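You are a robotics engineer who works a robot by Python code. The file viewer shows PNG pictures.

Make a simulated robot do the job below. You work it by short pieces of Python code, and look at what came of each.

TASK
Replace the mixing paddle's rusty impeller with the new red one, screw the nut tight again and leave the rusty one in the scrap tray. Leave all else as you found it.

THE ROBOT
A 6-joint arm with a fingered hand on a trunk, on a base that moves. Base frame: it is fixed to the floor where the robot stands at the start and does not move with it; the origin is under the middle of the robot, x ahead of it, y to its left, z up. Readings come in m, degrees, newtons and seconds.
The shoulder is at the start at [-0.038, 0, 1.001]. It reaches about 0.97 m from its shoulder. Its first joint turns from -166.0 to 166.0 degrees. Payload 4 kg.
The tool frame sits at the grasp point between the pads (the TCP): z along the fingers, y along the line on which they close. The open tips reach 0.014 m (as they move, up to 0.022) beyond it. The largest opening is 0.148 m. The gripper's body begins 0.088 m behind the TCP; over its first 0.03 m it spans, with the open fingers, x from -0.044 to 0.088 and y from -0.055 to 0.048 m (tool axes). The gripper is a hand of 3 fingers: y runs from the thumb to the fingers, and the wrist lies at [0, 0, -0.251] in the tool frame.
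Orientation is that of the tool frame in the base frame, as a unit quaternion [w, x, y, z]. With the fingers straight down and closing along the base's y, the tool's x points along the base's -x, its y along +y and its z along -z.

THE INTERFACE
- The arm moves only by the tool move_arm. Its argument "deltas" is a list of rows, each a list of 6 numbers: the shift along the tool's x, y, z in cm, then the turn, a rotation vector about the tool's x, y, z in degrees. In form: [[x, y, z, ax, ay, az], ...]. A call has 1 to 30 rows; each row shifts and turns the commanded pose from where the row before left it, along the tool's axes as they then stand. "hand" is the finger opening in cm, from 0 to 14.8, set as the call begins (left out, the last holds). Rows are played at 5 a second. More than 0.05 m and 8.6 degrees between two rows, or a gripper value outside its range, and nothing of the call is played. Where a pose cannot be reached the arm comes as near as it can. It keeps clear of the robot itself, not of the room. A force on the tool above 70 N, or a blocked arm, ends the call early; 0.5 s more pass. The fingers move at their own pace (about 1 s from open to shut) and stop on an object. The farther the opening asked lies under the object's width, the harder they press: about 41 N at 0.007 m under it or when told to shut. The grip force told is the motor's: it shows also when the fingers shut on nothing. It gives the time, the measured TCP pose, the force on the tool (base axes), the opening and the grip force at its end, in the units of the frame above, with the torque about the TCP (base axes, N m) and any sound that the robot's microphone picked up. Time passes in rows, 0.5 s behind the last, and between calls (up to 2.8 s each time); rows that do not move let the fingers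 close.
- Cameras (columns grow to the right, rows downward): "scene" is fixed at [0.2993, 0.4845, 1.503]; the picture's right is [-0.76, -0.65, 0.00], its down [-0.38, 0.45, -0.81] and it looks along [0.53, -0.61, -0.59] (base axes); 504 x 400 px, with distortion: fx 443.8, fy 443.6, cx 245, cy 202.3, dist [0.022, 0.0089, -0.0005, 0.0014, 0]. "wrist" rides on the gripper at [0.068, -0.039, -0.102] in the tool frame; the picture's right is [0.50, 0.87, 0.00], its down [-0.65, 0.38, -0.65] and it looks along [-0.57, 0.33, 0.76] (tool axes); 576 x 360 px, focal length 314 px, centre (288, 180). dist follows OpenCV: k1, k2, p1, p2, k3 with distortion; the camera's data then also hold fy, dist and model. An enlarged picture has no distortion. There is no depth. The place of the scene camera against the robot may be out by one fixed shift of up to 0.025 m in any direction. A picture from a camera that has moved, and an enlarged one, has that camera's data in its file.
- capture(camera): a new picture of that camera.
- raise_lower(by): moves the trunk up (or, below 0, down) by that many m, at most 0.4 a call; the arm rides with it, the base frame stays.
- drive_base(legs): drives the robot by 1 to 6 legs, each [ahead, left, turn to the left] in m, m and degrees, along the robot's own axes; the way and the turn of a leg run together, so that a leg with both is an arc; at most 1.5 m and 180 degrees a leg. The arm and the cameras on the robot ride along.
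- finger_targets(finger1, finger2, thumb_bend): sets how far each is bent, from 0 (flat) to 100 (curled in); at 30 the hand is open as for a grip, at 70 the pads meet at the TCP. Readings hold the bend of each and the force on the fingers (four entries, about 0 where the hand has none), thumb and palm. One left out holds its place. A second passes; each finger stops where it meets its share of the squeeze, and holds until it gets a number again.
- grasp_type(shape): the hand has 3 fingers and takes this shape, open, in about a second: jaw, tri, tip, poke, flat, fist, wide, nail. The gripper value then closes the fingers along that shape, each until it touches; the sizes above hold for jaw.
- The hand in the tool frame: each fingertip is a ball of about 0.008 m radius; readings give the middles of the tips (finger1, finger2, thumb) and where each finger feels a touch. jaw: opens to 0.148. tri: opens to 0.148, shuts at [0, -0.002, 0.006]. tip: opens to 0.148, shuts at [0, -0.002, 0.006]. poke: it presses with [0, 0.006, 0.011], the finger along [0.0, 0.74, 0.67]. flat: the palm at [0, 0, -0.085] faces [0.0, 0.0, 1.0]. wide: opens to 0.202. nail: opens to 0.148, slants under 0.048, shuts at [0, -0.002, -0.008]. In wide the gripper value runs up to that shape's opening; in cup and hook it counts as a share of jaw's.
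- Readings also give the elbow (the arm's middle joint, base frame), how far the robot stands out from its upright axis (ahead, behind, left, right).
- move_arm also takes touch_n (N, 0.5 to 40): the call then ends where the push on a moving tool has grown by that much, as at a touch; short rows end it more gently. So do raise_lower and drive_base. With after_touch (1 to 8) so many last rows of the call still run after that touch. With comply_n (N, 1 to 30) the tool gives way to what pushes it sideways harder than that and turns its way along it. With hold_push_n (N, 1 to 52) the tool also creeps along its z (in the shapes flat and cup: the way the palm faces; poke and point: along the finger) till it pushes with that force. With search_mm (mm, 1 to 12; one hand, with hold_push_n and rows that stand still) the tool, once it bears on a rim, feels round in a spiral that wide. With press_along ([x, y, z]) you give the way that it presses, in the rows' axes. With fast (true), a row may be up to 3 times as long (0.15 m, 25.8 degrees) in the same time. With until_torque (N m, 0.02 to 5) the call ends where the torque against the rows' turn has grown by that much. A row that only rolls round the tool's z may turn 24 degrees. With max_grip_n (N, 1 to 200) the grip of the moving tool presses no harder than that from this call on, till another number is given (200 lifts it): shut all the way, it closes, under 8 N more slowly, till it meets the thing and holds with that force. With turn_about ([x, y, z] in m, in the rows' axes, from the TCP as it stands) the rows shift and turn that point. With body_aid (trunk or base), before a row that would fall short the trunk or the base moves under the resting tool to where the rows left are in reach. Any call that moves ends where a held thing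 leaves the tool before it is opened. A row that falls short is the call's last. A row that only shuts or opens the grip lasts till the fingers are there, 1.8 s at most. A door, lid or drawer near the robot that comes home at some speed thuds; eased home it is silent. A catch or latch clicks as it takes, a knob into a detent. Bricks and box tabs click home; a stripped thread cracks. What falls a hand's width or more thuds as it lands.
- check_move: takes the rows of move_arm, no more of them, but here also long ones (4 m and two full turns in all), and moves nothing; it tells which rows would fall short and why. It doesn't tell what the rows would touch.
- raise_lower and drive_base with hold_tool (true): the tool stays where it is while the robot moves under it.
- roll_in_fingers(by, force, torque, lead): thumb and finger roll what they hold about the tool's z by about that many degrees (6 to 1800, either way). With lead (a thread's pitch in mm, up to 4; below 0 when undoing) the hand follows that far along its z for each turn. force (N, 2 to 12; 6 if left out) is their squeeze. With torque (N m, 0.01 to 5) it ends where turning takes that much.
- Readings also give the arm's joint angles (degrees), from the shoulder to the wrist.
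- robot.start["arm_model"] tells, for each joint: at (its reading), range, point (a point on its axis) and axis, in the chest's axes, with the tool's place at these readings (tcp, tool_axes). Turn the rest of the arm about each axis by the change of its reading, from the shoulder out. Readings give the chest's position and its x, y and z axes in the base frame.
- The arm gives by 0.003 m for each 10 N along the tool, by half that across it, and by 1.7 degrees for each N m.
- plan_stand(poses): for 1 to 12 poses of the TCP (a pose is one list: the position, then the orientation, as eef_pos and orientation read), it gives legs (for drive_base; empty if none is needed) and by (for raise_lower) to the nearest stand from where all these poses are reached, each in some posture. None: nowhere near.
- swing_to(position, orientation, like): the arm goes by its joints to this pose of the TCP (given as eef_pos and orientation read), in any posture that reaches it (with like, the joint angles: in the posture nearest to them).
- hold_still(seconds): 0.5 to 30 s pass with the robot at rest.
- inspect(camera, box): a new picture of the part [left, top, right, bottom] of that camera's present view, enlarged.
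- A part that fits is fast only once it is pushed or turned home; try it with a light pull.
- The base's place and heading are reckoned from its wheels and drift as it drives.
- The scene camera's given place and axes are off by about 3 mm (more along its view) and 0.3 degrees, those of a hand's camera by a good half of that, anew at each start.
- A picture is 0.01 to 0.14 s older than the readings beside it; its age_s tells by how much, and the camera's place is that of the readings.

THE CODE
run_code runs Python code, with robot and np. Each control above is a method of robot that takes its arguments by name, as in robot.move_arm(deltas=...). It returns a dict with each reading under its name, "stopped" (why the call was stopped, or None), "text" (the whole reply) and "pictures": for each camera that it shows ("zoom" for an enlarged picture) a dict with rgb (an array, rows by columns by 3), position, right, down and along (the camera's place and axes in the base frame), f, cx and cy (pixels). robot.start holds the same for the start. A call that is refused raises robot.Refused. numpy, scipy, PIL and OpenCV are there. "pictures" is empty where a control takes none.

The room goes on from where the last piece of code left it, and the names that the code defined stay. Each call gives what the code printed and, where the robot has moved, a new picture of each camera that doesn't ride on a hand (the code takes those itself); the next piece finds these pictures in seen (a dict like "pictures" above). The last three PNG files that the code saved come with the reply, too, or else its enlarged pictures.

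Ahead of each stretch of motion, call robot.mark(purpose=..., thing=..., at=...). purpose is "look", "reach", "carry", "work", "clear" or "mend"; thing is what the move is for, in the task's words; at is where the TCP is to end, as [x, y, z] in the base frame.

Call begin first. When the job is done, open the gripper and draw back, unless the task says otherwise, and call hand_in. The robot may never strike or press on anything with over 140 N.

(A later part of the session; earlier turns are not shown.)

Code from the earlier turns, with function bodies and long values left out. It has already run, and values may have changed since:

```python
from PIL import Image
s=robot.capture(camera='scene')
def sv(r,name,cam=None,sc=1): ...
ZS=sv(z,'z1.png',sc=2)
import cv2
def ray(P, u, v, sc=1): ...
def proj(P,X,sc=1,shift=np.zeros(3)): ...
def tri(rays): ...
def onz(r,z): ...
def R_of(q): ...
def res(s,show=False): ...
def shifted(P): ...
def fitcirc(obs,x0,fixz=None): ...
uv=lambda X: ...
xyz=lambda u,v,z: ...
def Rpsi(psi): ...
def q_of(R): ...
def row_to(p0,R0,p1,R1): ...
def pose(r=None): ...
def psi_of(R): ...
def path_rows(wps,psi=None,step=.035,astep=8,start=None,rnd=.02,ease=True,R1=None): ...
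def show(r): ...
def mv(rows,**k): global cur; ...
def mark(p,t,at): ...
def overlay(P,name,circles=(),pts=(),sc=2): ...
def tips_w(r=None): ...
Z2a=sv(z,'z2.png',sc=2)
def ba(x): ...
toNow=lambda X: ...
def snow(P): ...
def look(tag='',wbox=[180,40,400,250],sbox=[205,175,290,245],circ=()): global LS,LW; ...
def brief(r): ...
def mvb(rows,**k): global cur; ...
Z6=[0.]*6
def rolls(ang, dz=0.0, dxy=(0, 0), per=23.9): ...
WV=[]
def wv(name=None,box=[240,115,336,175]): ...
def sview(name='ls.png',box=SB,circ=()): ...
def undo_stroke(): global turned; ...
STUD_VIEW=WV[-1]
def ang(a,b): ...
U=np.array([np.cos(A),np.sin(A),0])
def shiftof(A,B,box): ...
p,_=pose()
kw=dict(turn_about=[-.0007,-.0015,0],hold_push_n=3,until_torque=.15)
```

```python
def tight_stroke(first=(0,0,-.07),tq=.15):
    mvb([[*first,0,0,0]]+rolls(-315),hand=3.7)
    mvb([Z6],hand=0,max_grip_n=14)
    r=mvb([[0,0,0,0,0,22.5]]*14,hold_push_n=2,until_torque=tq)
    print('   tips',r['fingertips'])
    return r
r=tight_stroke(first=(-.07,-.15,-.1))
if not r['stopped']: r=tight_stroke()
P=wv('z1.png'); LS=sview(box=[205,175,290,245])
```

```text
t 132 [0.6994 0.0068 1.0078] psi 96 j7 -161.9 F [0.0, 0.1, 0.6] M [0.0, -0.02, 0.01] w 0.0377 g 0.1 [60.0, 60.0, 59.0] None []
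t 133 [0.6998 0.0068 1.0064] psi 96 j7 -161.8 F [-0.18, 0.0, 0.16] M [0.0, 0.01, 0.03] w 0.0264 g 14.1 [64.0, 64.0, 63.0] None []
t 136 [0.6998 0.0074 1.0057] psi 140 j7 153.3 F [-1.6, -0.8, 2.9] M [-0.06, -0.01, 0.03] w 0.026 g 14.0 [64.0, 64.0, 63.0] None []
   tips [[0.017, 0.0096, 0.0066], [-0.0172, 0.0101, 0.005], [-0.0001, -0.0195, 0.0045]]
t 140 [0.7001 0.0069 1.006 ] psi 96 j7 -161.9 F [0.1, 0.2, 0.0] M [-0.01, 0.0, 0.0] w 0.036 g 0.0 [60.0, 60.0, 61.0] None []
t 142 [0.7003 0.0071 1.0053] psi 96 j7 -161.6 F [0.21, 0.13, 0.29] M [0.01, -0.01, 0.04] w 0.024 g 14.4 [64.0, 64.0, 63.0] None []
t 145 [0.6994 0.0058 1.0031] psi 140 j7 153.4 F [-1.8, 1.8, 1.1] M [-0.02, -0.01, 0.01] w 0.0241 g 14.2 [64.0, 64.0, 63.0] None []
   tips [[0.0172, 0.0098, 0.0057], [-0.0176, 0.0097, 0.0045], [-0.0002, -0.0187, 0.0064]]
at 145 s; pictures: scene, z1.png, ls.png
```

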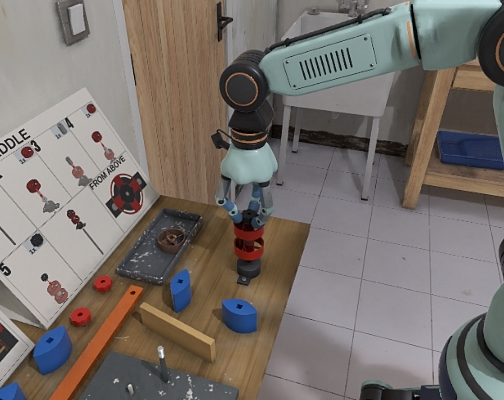

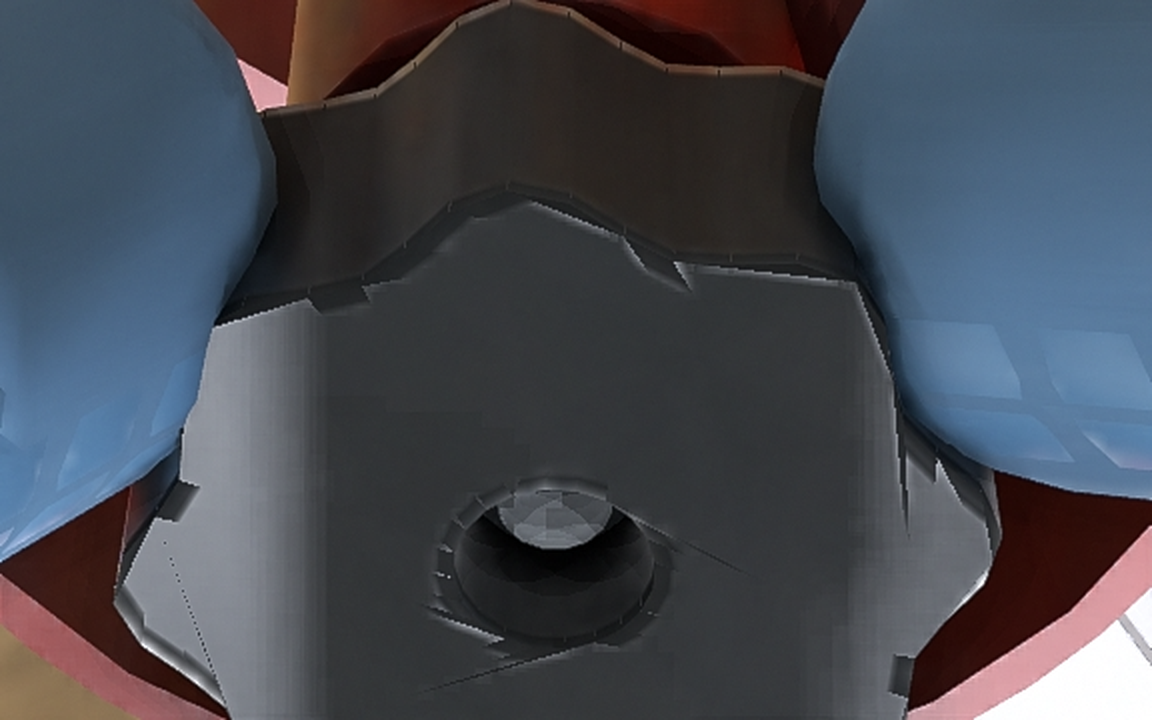

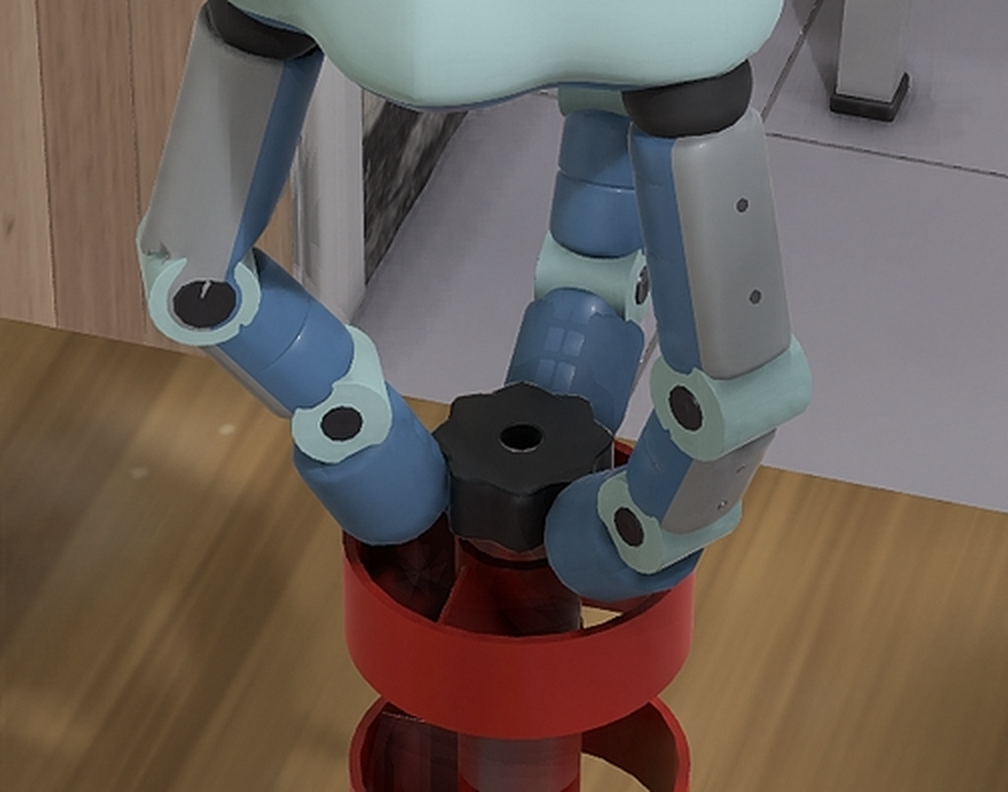

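```python
r=tight_stroke(first=(0,0,-.15),tq=.12)
P=wv('z1.png'); LS=sview(box=[205,175,290,245])
Zc=sview('z2.png',box=[210,200,290,264])
print(shiftof(ZS,Zc,(225,75,268,102)))
```

```text
t 148 [0.7003 0.005  1.0048] psi 96 j7 -161.8 F [-0.3, 0.3, -0.3] M [-0.01, 0.0, 0.0] w 0.0365 g 0.1 [60.0, 60.0, 60.0] None []
t 150 [0.6998 0.0061 1.0045] psi 95 j7 -161.5 F [0.63, -0.15, -0.01] M [0.0, -0.03, -0.03] w 0.0254 g 13.8 [64.0, 64.0, 63.0] None []
t 153 [0.7011 0.0054 1.0032] psi 140 j7 153.3 F [1.9, -1.4, 2.4] M [0.01, 0.0, 0.0] w 0.0259 g 14.0 [65.0, 64.0, 63.0] None []
   tips [[0.0154, 0.0092, 0.0042], [-0.017, 0.0103, 0.0047], [-0.0002, -0.0206, 0.0046]]
(0.944, np.float32(-0.10621643), np.float32(-1.0008316))
at 153 s; pictures: scene, z1.png, ls.png, z2.png
```

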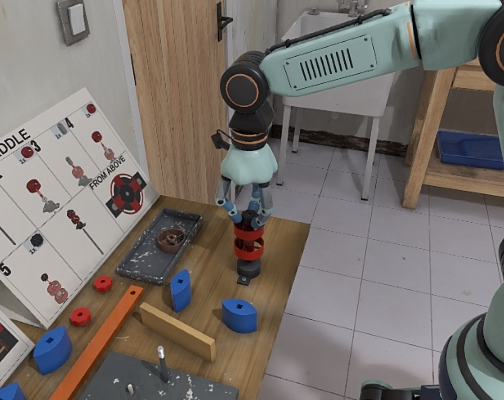

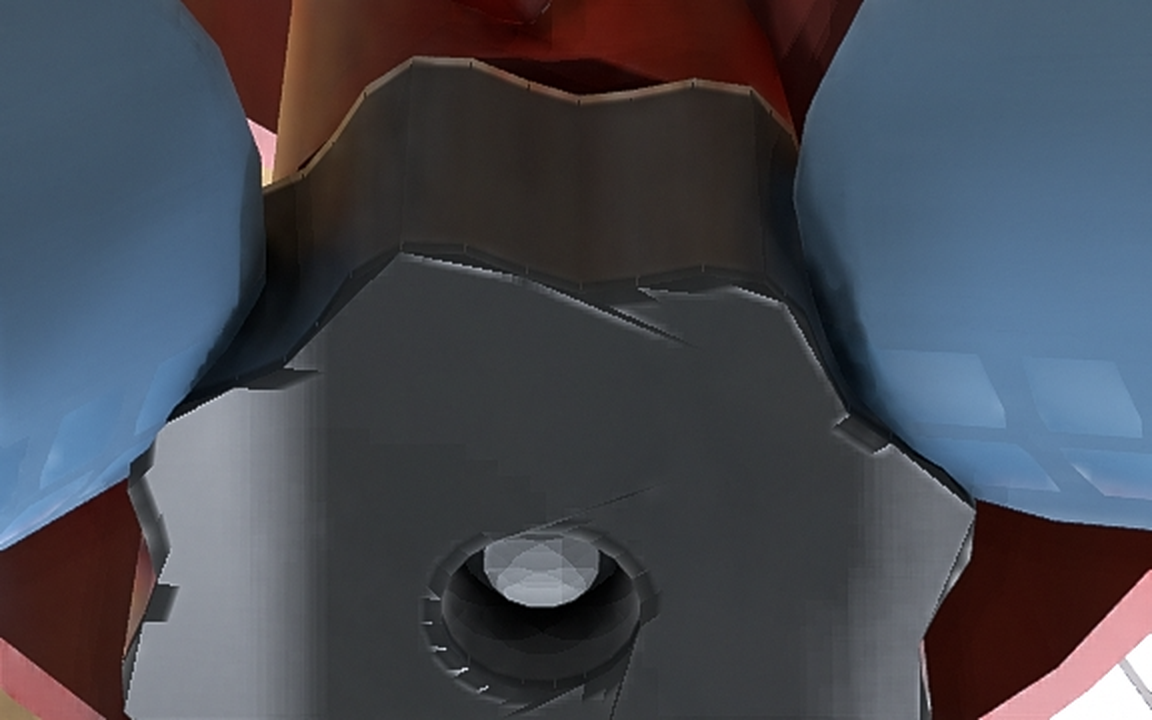

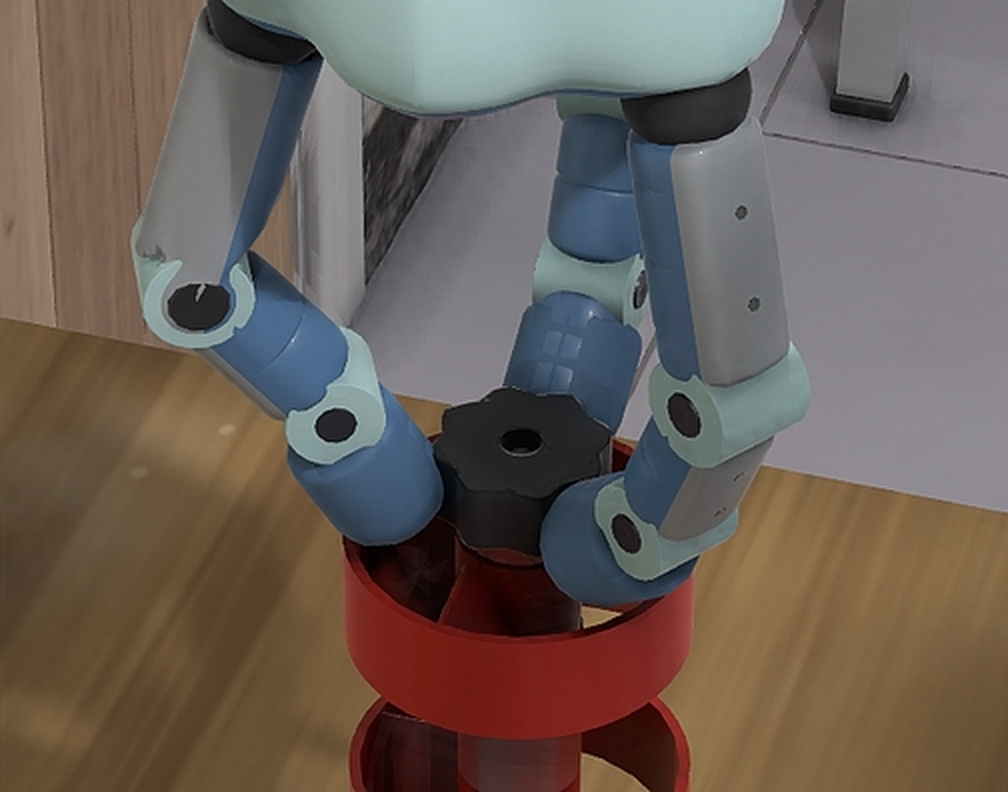

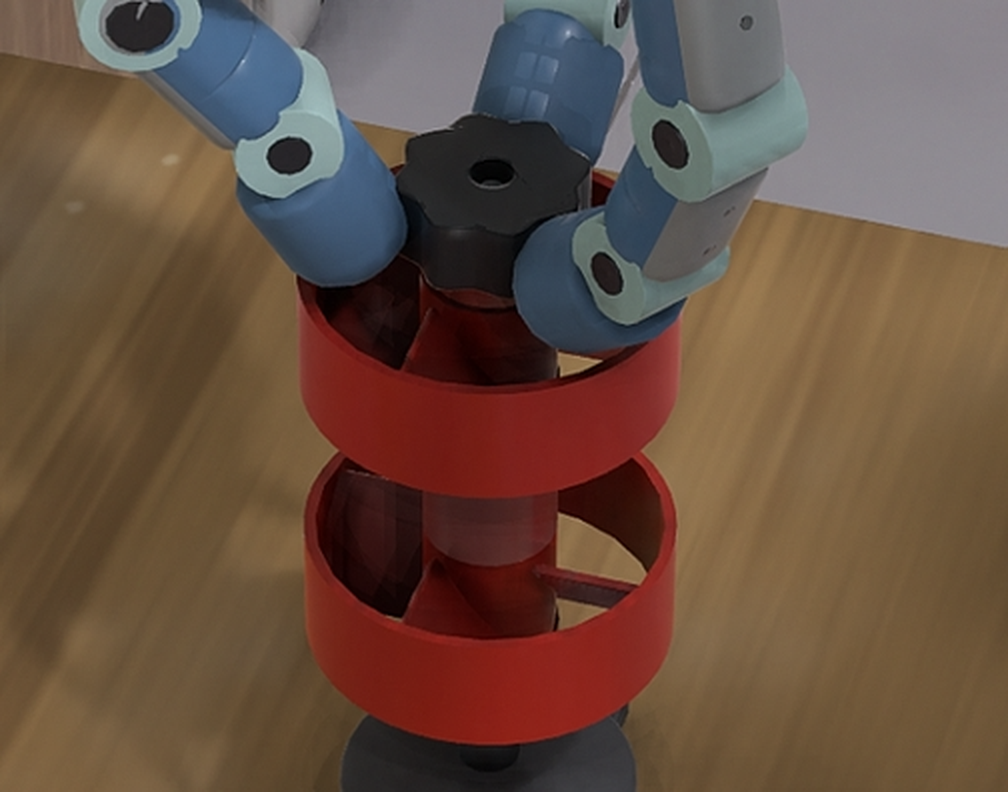

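```python
R=pose()[1]; d=R.T@np.array([-.05,.04,.15])
mvb([[float(d[0]),float(d[1]),float(d[2]),0,0,0]]+rolls(-315),hand=3.7)
mvb([Z6],hand=0,max_grip_n=28)
r=mv([[0,0,0,0,0,22]]*4+[[0,0,0,0,0,14]]+[[0,0,0,0,0,7]]*25,hold_push_n=1.5,until_torque=.13)
P=wv('z1.png'); Zc=sview('z2.png',box=[210,200,290,264])
```

```text
t 157 [0.7001 0.0061 1.0042] psi 96 j7 -161.6 F [0.0, 0.4, 0.1] M [0.01, -0.03, -0.01] w 0.0374 g 0.1 [60.0, 60.0, 60.0] None []
t 158 [0.7005 0.0062 1.0037] psi 96 j7 -161.5 F [0.28, -0.04, 0.16] M [0.01, 0.0, 0.02] w 0.0251 g 19.5 [64.0, 65.0, 63.0] None []
t 165.4 p [0.7008 0.0068 1.0018] psi 179.3 zax [-0.002 -0.002 -1.   ] F [2.3, 0.7, 0.4] M [-0.05, 0.03, 0.14] w 0.0259 g 28.3 stop stopped in row 30: the torque grew by the amount asked; the commanded pose is now the measured one
   ff [26.5, 28.8, 0.0, 0.1, 22.1, 0.1] tips [[0.0162, 0.0108, 0.0053], [-0.0162, 0.011, 0.0045], [0.0005, -0.0182, 0.0043]] j [-0.1, 6.0, 0.0, 94.7, -0.1, 68.1, 114.9]
   >> touch: [[0.0109, 0.0095, 0.005], [-0.0122, 0.009, 0.005], [-0.0005, -0.0126, 0.0042]]
   >> joints allow a turn about the tool's z of: [50.0, -280.0]
   >> stopped in row 30: the torque grew by the amount asked; the commanded pose is now the measured one
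at 165 s; pictures: scene, z1.png, z2.png
```

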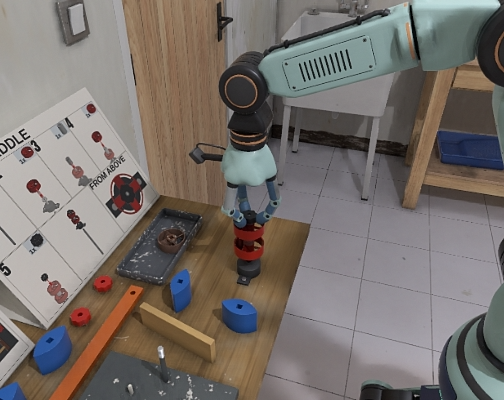

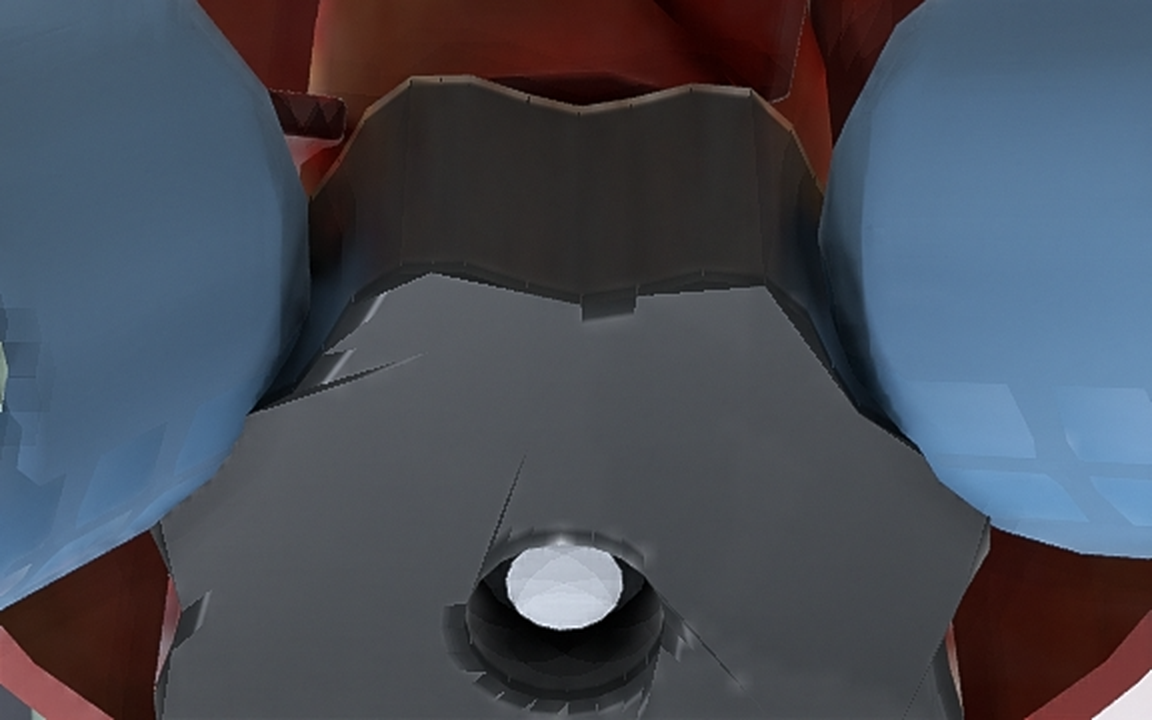

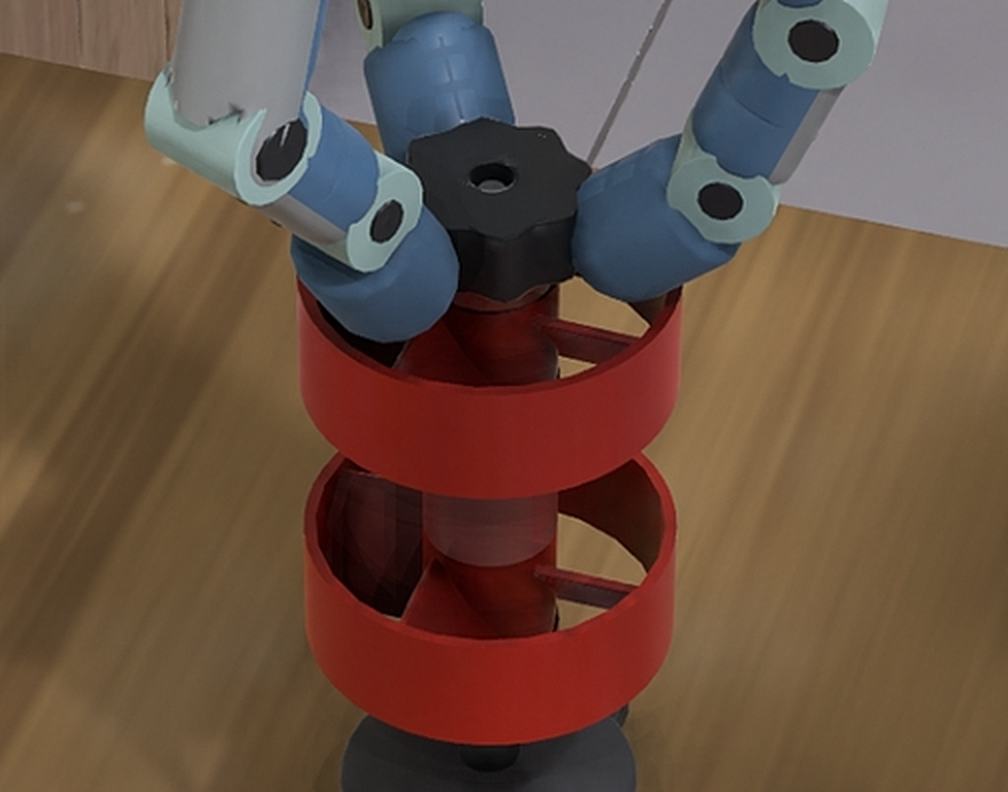

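```python
Pbefore=WV[-1][0]; Zb=Zc
r=mv([[0,0,0,0,0,2]]*5+[Z6]*3,until_torque=.14)
P=wv('z1.png'); Zc=sview('z2.png',box=[210,200,290,264])
```

```text
t 167.1 p [0.701  0.0065 1.0018] psi 169.0 zax [-0.0022 -0.0018 -1.    ] F [2.4, 2.8, 1.1] M [-0.05, 0.03, 0.2] w 0.0261 g 28.1 stop None
   ff [26.8, 28.3, 0.0, 0.1, 21.6, 0.0] tips [[0.0162, 0.0108, 0.0053], [-0.0161, 0.0101, 0.0054], [0.0005, -0.0182, 0.0043]] j [0.0, 6.0, 0.0, 94.7, 0.0, 68.1, 124.9]
   >> mean force: [2.73, 1.78, 0.69]
   >> touch: [[0.0108, 0.0094, 0.0044], [-0.0119, 0.0086, 0.0052], [-0.0008, -0.0136, 0.0041]]
   >> joints allow a turn about the tool's z of: [40.0, -290.0]
at 167 s; pictures: scene, z1.png, z2.png
```

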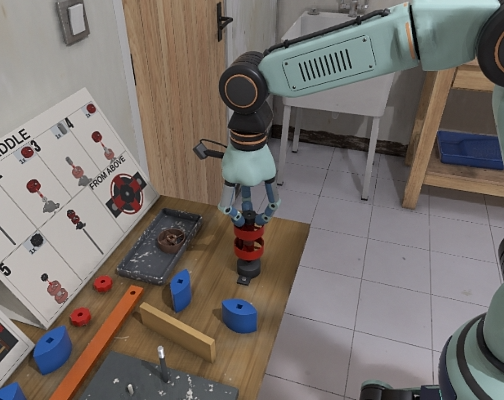

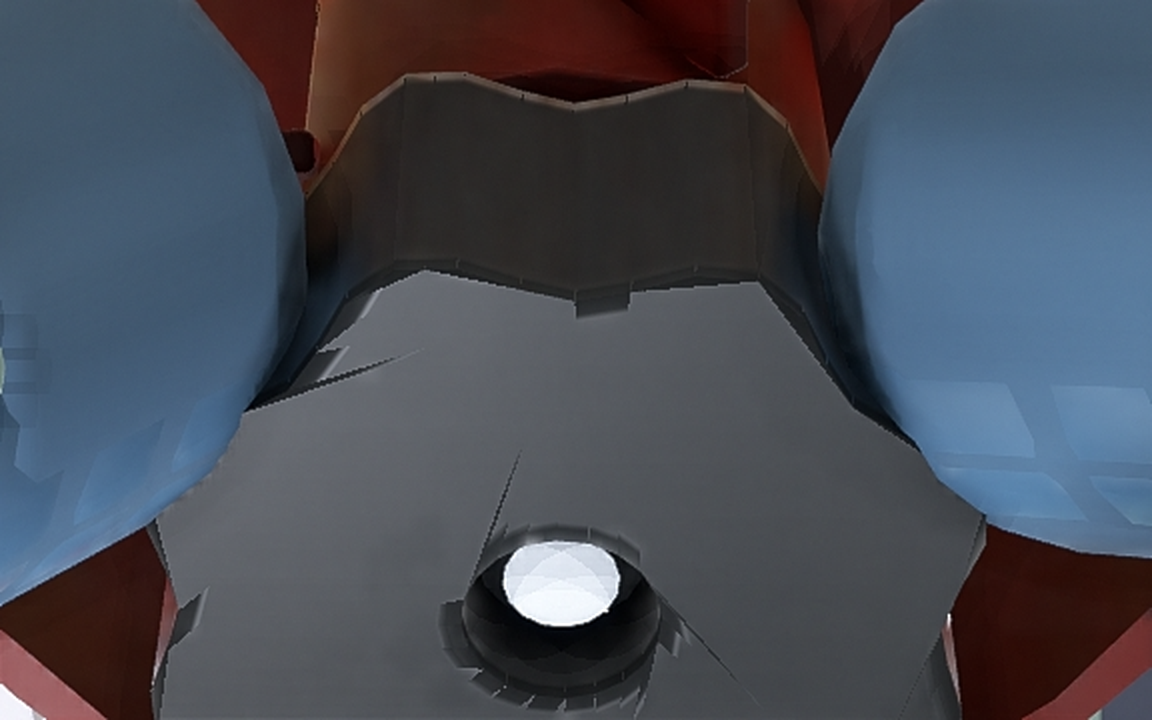

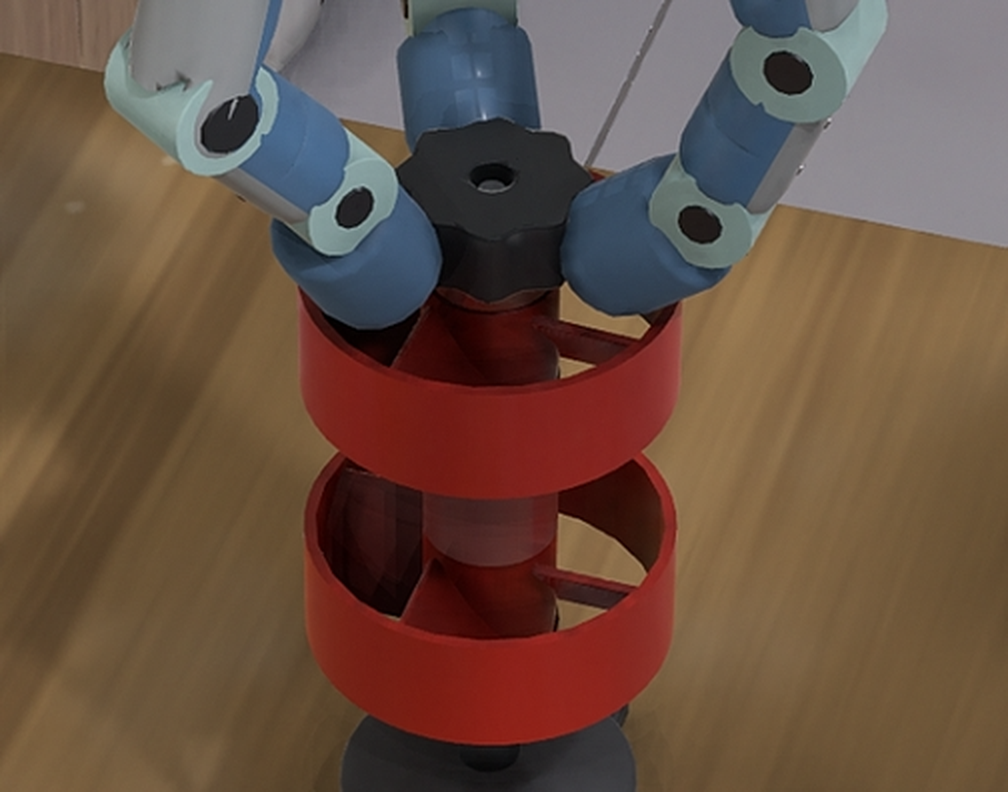

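```python
r=mv([[0,0,0,0,0,2.5]]*6+[Z6]*2,until_torque=.14)
P=wv('z1.png'); Zc=sview('z2.png',box=[210,200,290,264])
print(shiftof(ZS,Zc,(228,77,264,100)))
```

```text
t 168.8 p [0.7012 0.0063 1.0018] psi 154.3 zax [ 0.0035 -0.0028 -1.    ] F [3.3, -1.5, 0.7] M [-0.07, 0.04, 0.22] w 0.0256 g 27.8 stop None
   ff [27.7, 28.7, 0.0, 0.1, 19.5, 0.1] tips [[0.0162, 0.0108, 0.0053], [-0.0161, 0.0101, 0.0054], [0.0005, -0.0182, 0.0043]] j [-0.1, 5.9, 0.0, 94.9, -0.2, 67.8, 139.6]
   >> mean force: [2.73, 0.99, 0.4]
   >> touch: [[0.0111, 0.0105, 0.0053], [-0.0123, 0.0091, 0.0055], [-0.0007, -0.0132, 0.0045]]
   >> joints allow a turn about the tool's z of: [30.0, -310.0]
(0.979, np.float32(0.43154907), np.float32(-0.011047363))
at 169 s; pictures: scene, z1.png, z2.png
```

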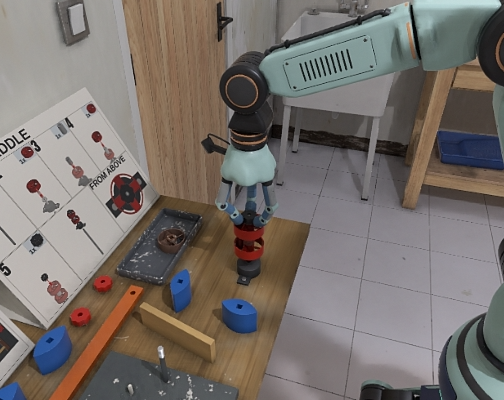

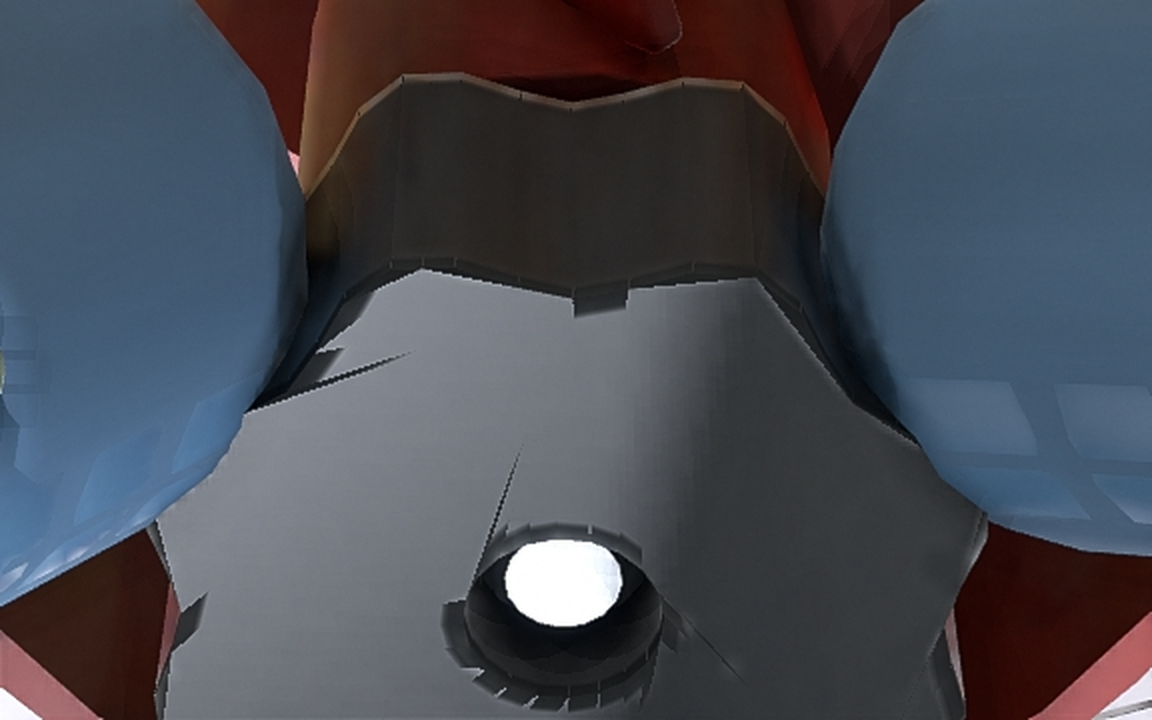

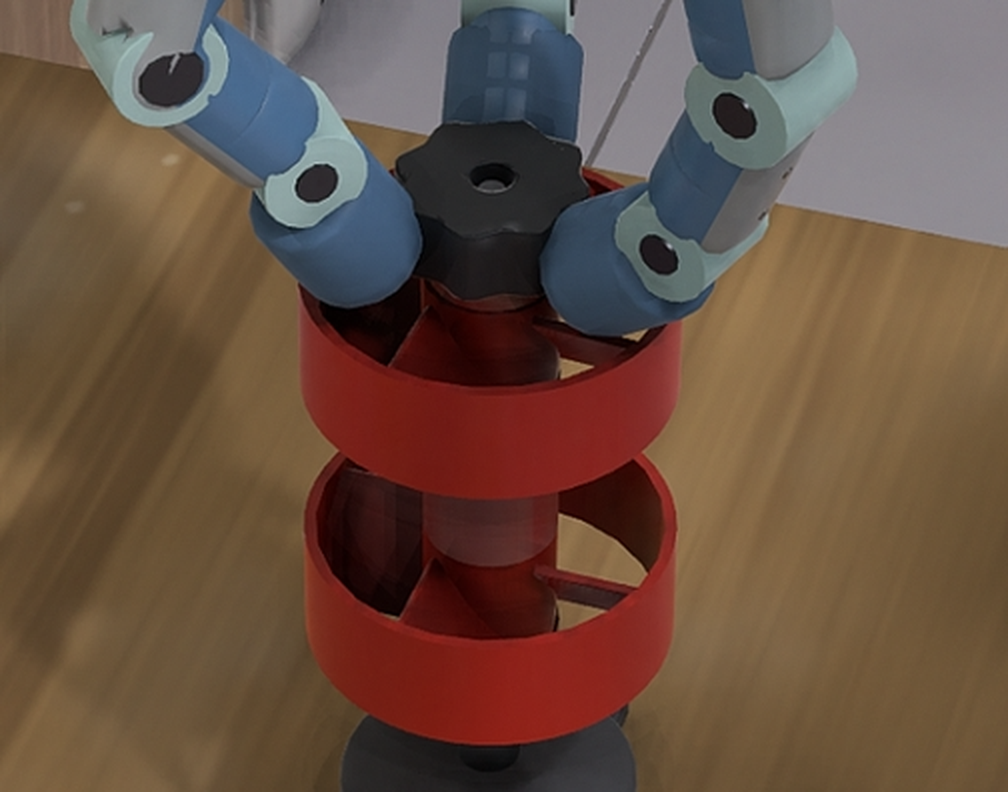

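```python
def rectify(P,C,z,half=.017,n=560):
    g=np.linspace(-half,half,n); X,Y=np.meshgrid(g,-g)
    W=np.stack([C[0]+X,C[1]+Y,np.full_like(X,z)],-1)
    m=proj(P,W.reshape(-1,3)).reshape(n,n,2).astype('float32')-.5
    im=cv2.remap(P['rgb'].astype('uint8'),m[...,0],m[...,1],cv2.INTER_CUBIC)
    return np.clip(255*(im/255.)**.6,0,255).astype('uint8')
Pn=robot.inspect(camera='wrist',box=[220,125,350,206])['pictures']['zoom']
Pz=WV[-1][0]
Ca=onz(ray(Z2a,585,447,2),1.0037); Cb=onz(ray(Pz,563,616,2),1.0037)
Image.fromarray(np.hstack([rectify(Z2a,Ca,1.0037),rectify(Pn,Cb,1.0037)])).save('z1.png')
```

```text
at 169 s; pictures: z1.png
```

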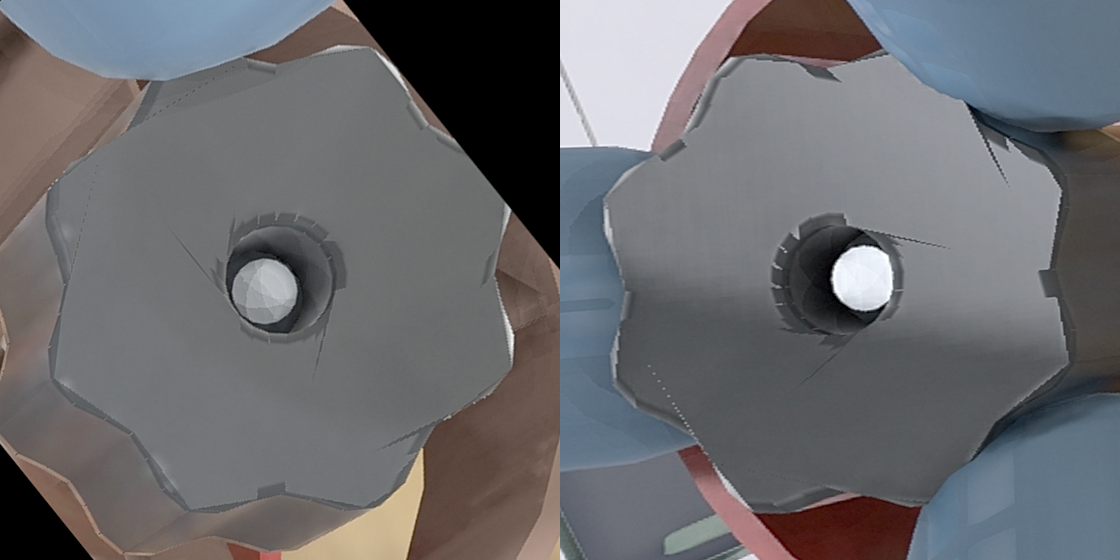

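```python
r=mv([[0,0,0,0,0,4]]*6+[Z6]*2,until_torque=.12)
P=wv('z1.png'); Zc=sview('z2.png',box=[210,200,290,264])
```

```text
t 170.5 p [0.7012 0.0062 1.0035] psi 130.6 zax [-0.0027 -0.001  -1.    ] F [3.0, -1.7, 0.3] M [-0.03, 0.01, 0.28] w 0.0256 g 27.8 stop None
   ff [27.9, 28.5, 0.0, 0.1, 19.2, 0.0] tips [[0.0162, 0.0108, 0.0053], [-0.0161, 0.0101, 0.0054], [0.0005, -0.0182, 0.0043]] j [0.0, 6.1, 0.0, 94.6, -0.1, 68.1, 163.4]
   >> mean force: [2.72, -1.6, 0.2]
   >> touch: [[0.0116, 0.0106, 0.0052], [-0.0119, 0.0088, 0.006], [-0.0011, -0.0134, 0.0041]]
   >> joints allow a turn about the tool's z of: [0.0, -330.0]
at 171 s; pictures: scene, z1.png, z2.png
```

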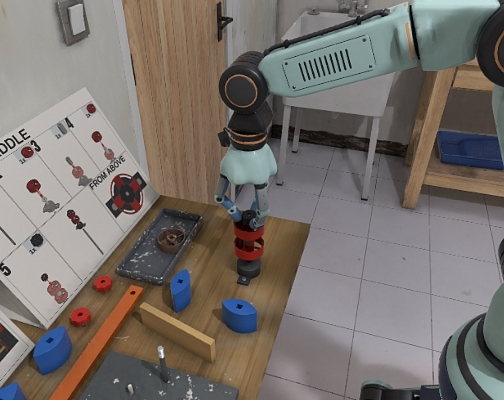

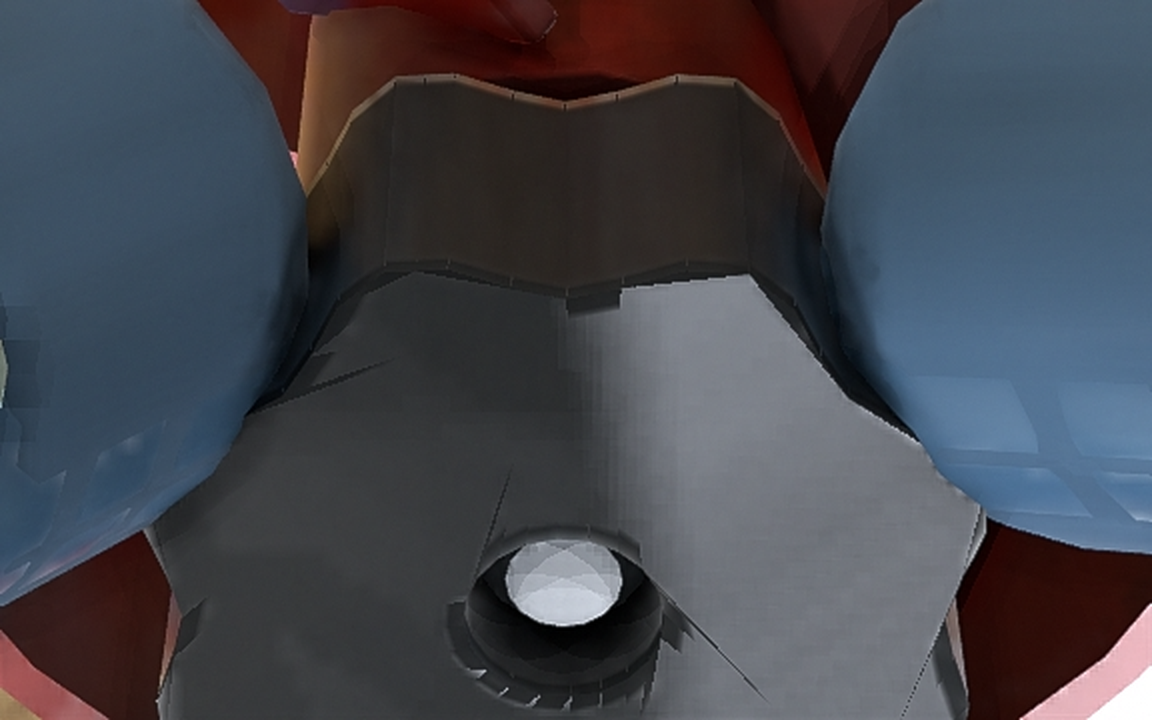

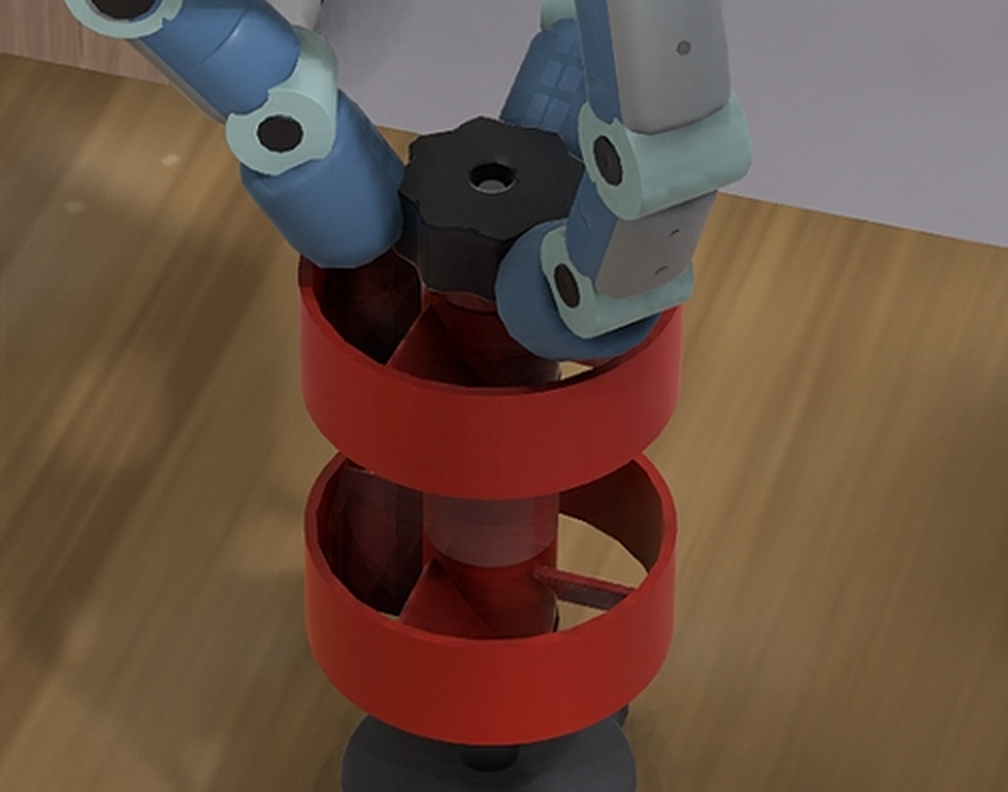

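```python
p,_=pose(); E=p+[0,0,.15]-.07*U
mark('clear','nut',E)
rows=[[0,0,-.15,0,0,0]]+path_rows([p+[0,0,.08],E],start=(p+[0,0,.0015],pose()[1]),rnd=.04,step=.03)
mv(rows,hand=9)
sf=robot.capture(camera='scene')['pictures']['scene']
a=s['pictures']['scene']['rgb'].astype('uint8')[170:400,0:330]; b=sf['rgb'].astype('uint8')[170:400,0:330]
Image.fromarray(np.vstack([a,b])).resize((990,1380),Image.LANCZOS).save('cmp.png')
Zc=sview('z2.png',box=[210,200,290,264]); Zd=sview('z3.png',box=[105,185,315,315])
```

```text
t 172.8 p [ 0.6363 -0.0212  1.152 ] psi 130.2 zax [ 0.0018 -0.0008 -1.    ] F [0.0, 0.3, 0.0] M [0.02, 0.02, 0.04] w 0.0893 g 0.1 stop None
   ff [0.1, 0.0, 0.1, 0.0, 0.0, 0.0] tips [[0.0449, 0.0272, 0.0061], [-0.0457, 0.0267, 0.007], [0.0007, -0.0529, 0.0061]] j [-0.3, -7.2, 0.0, 87.0, -0.1, 88.9, 164.0]
   >> joints allow a turn about the tool's z of: [0.0, -330.0]
at 173 s; pictures: scene, cmp.png, z2.png, z3.png
```

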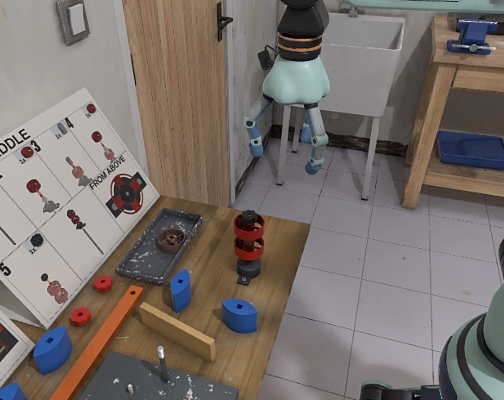

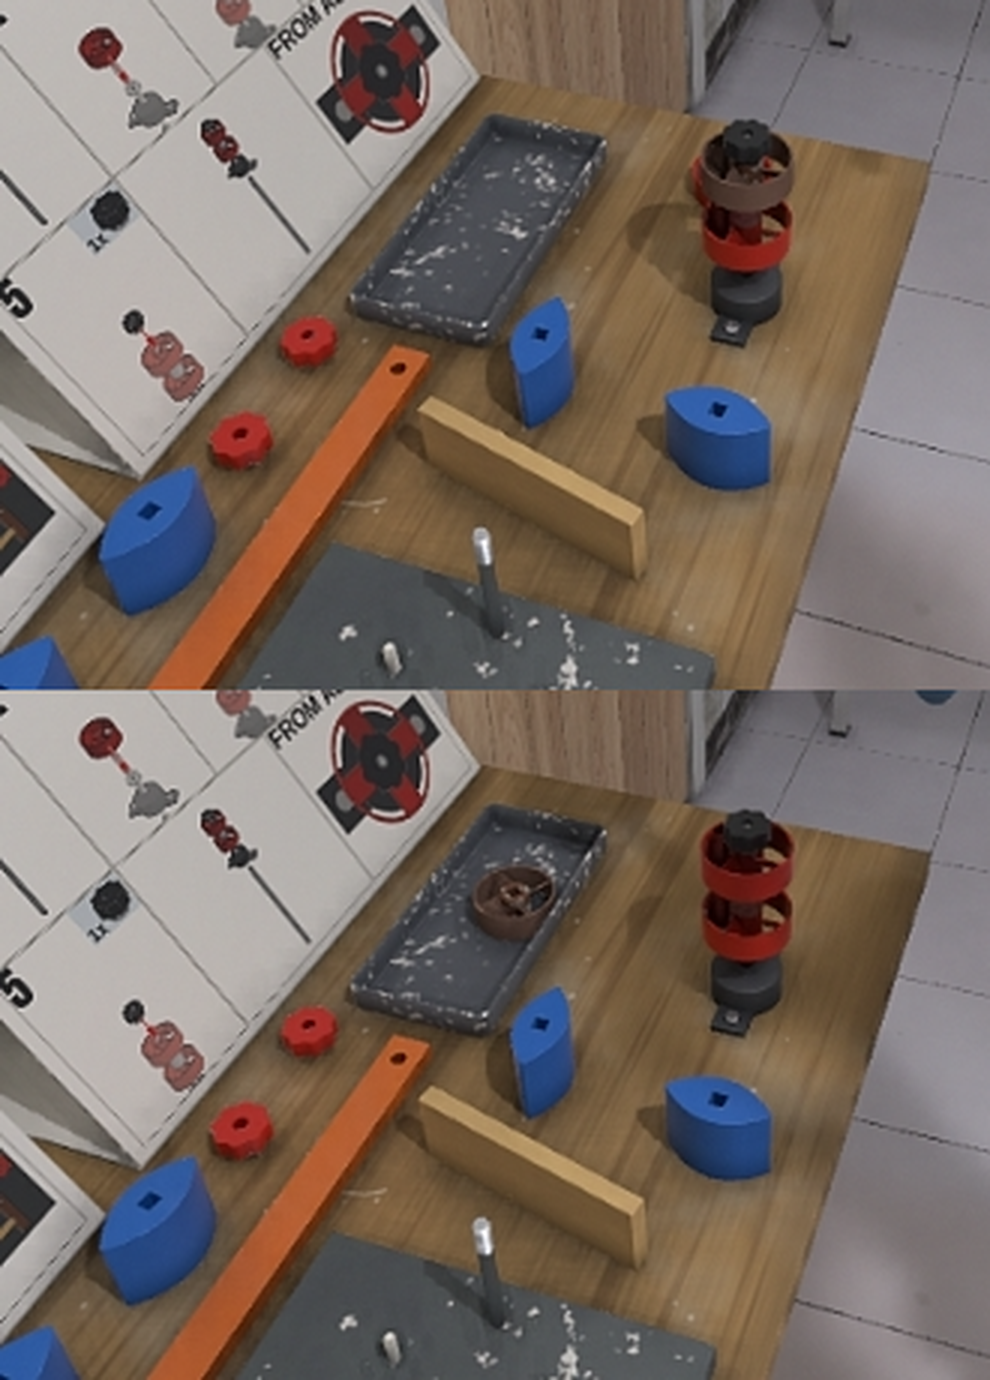

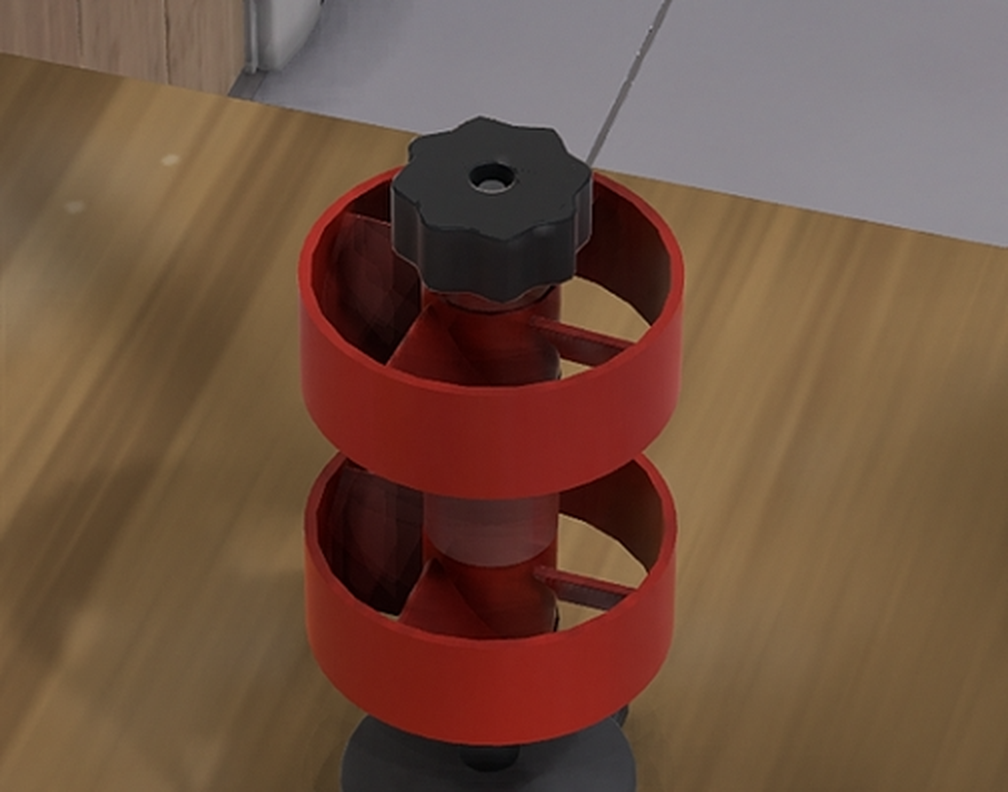

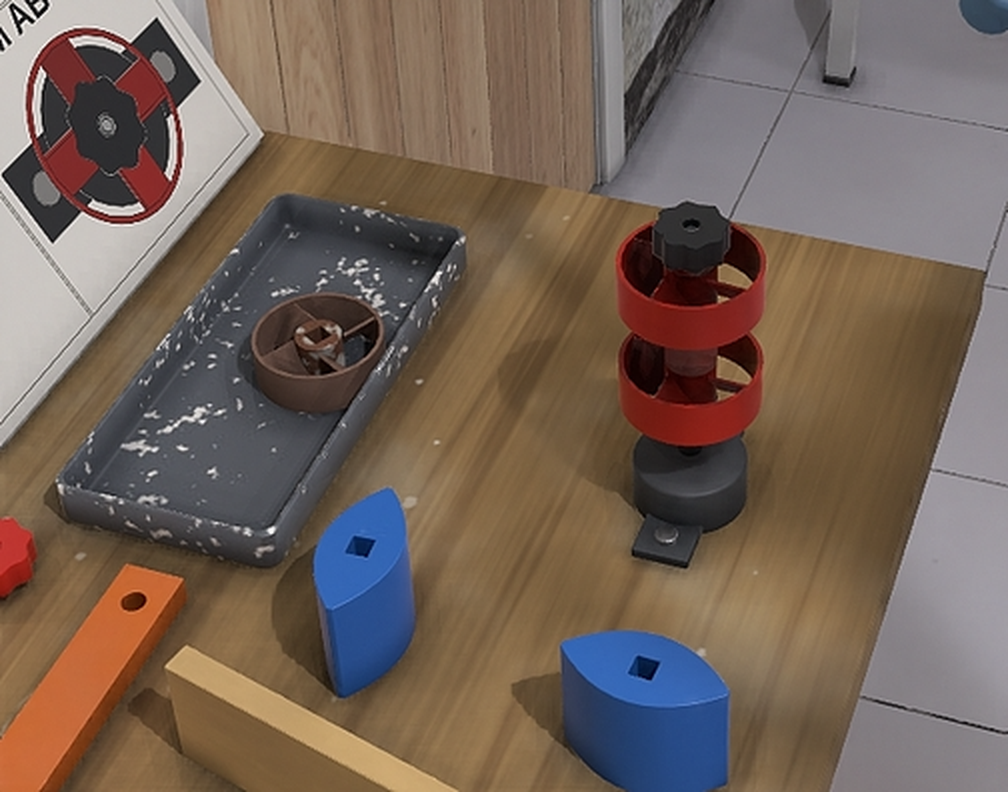

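Request:
hand_in()

```text
Handed in.
```

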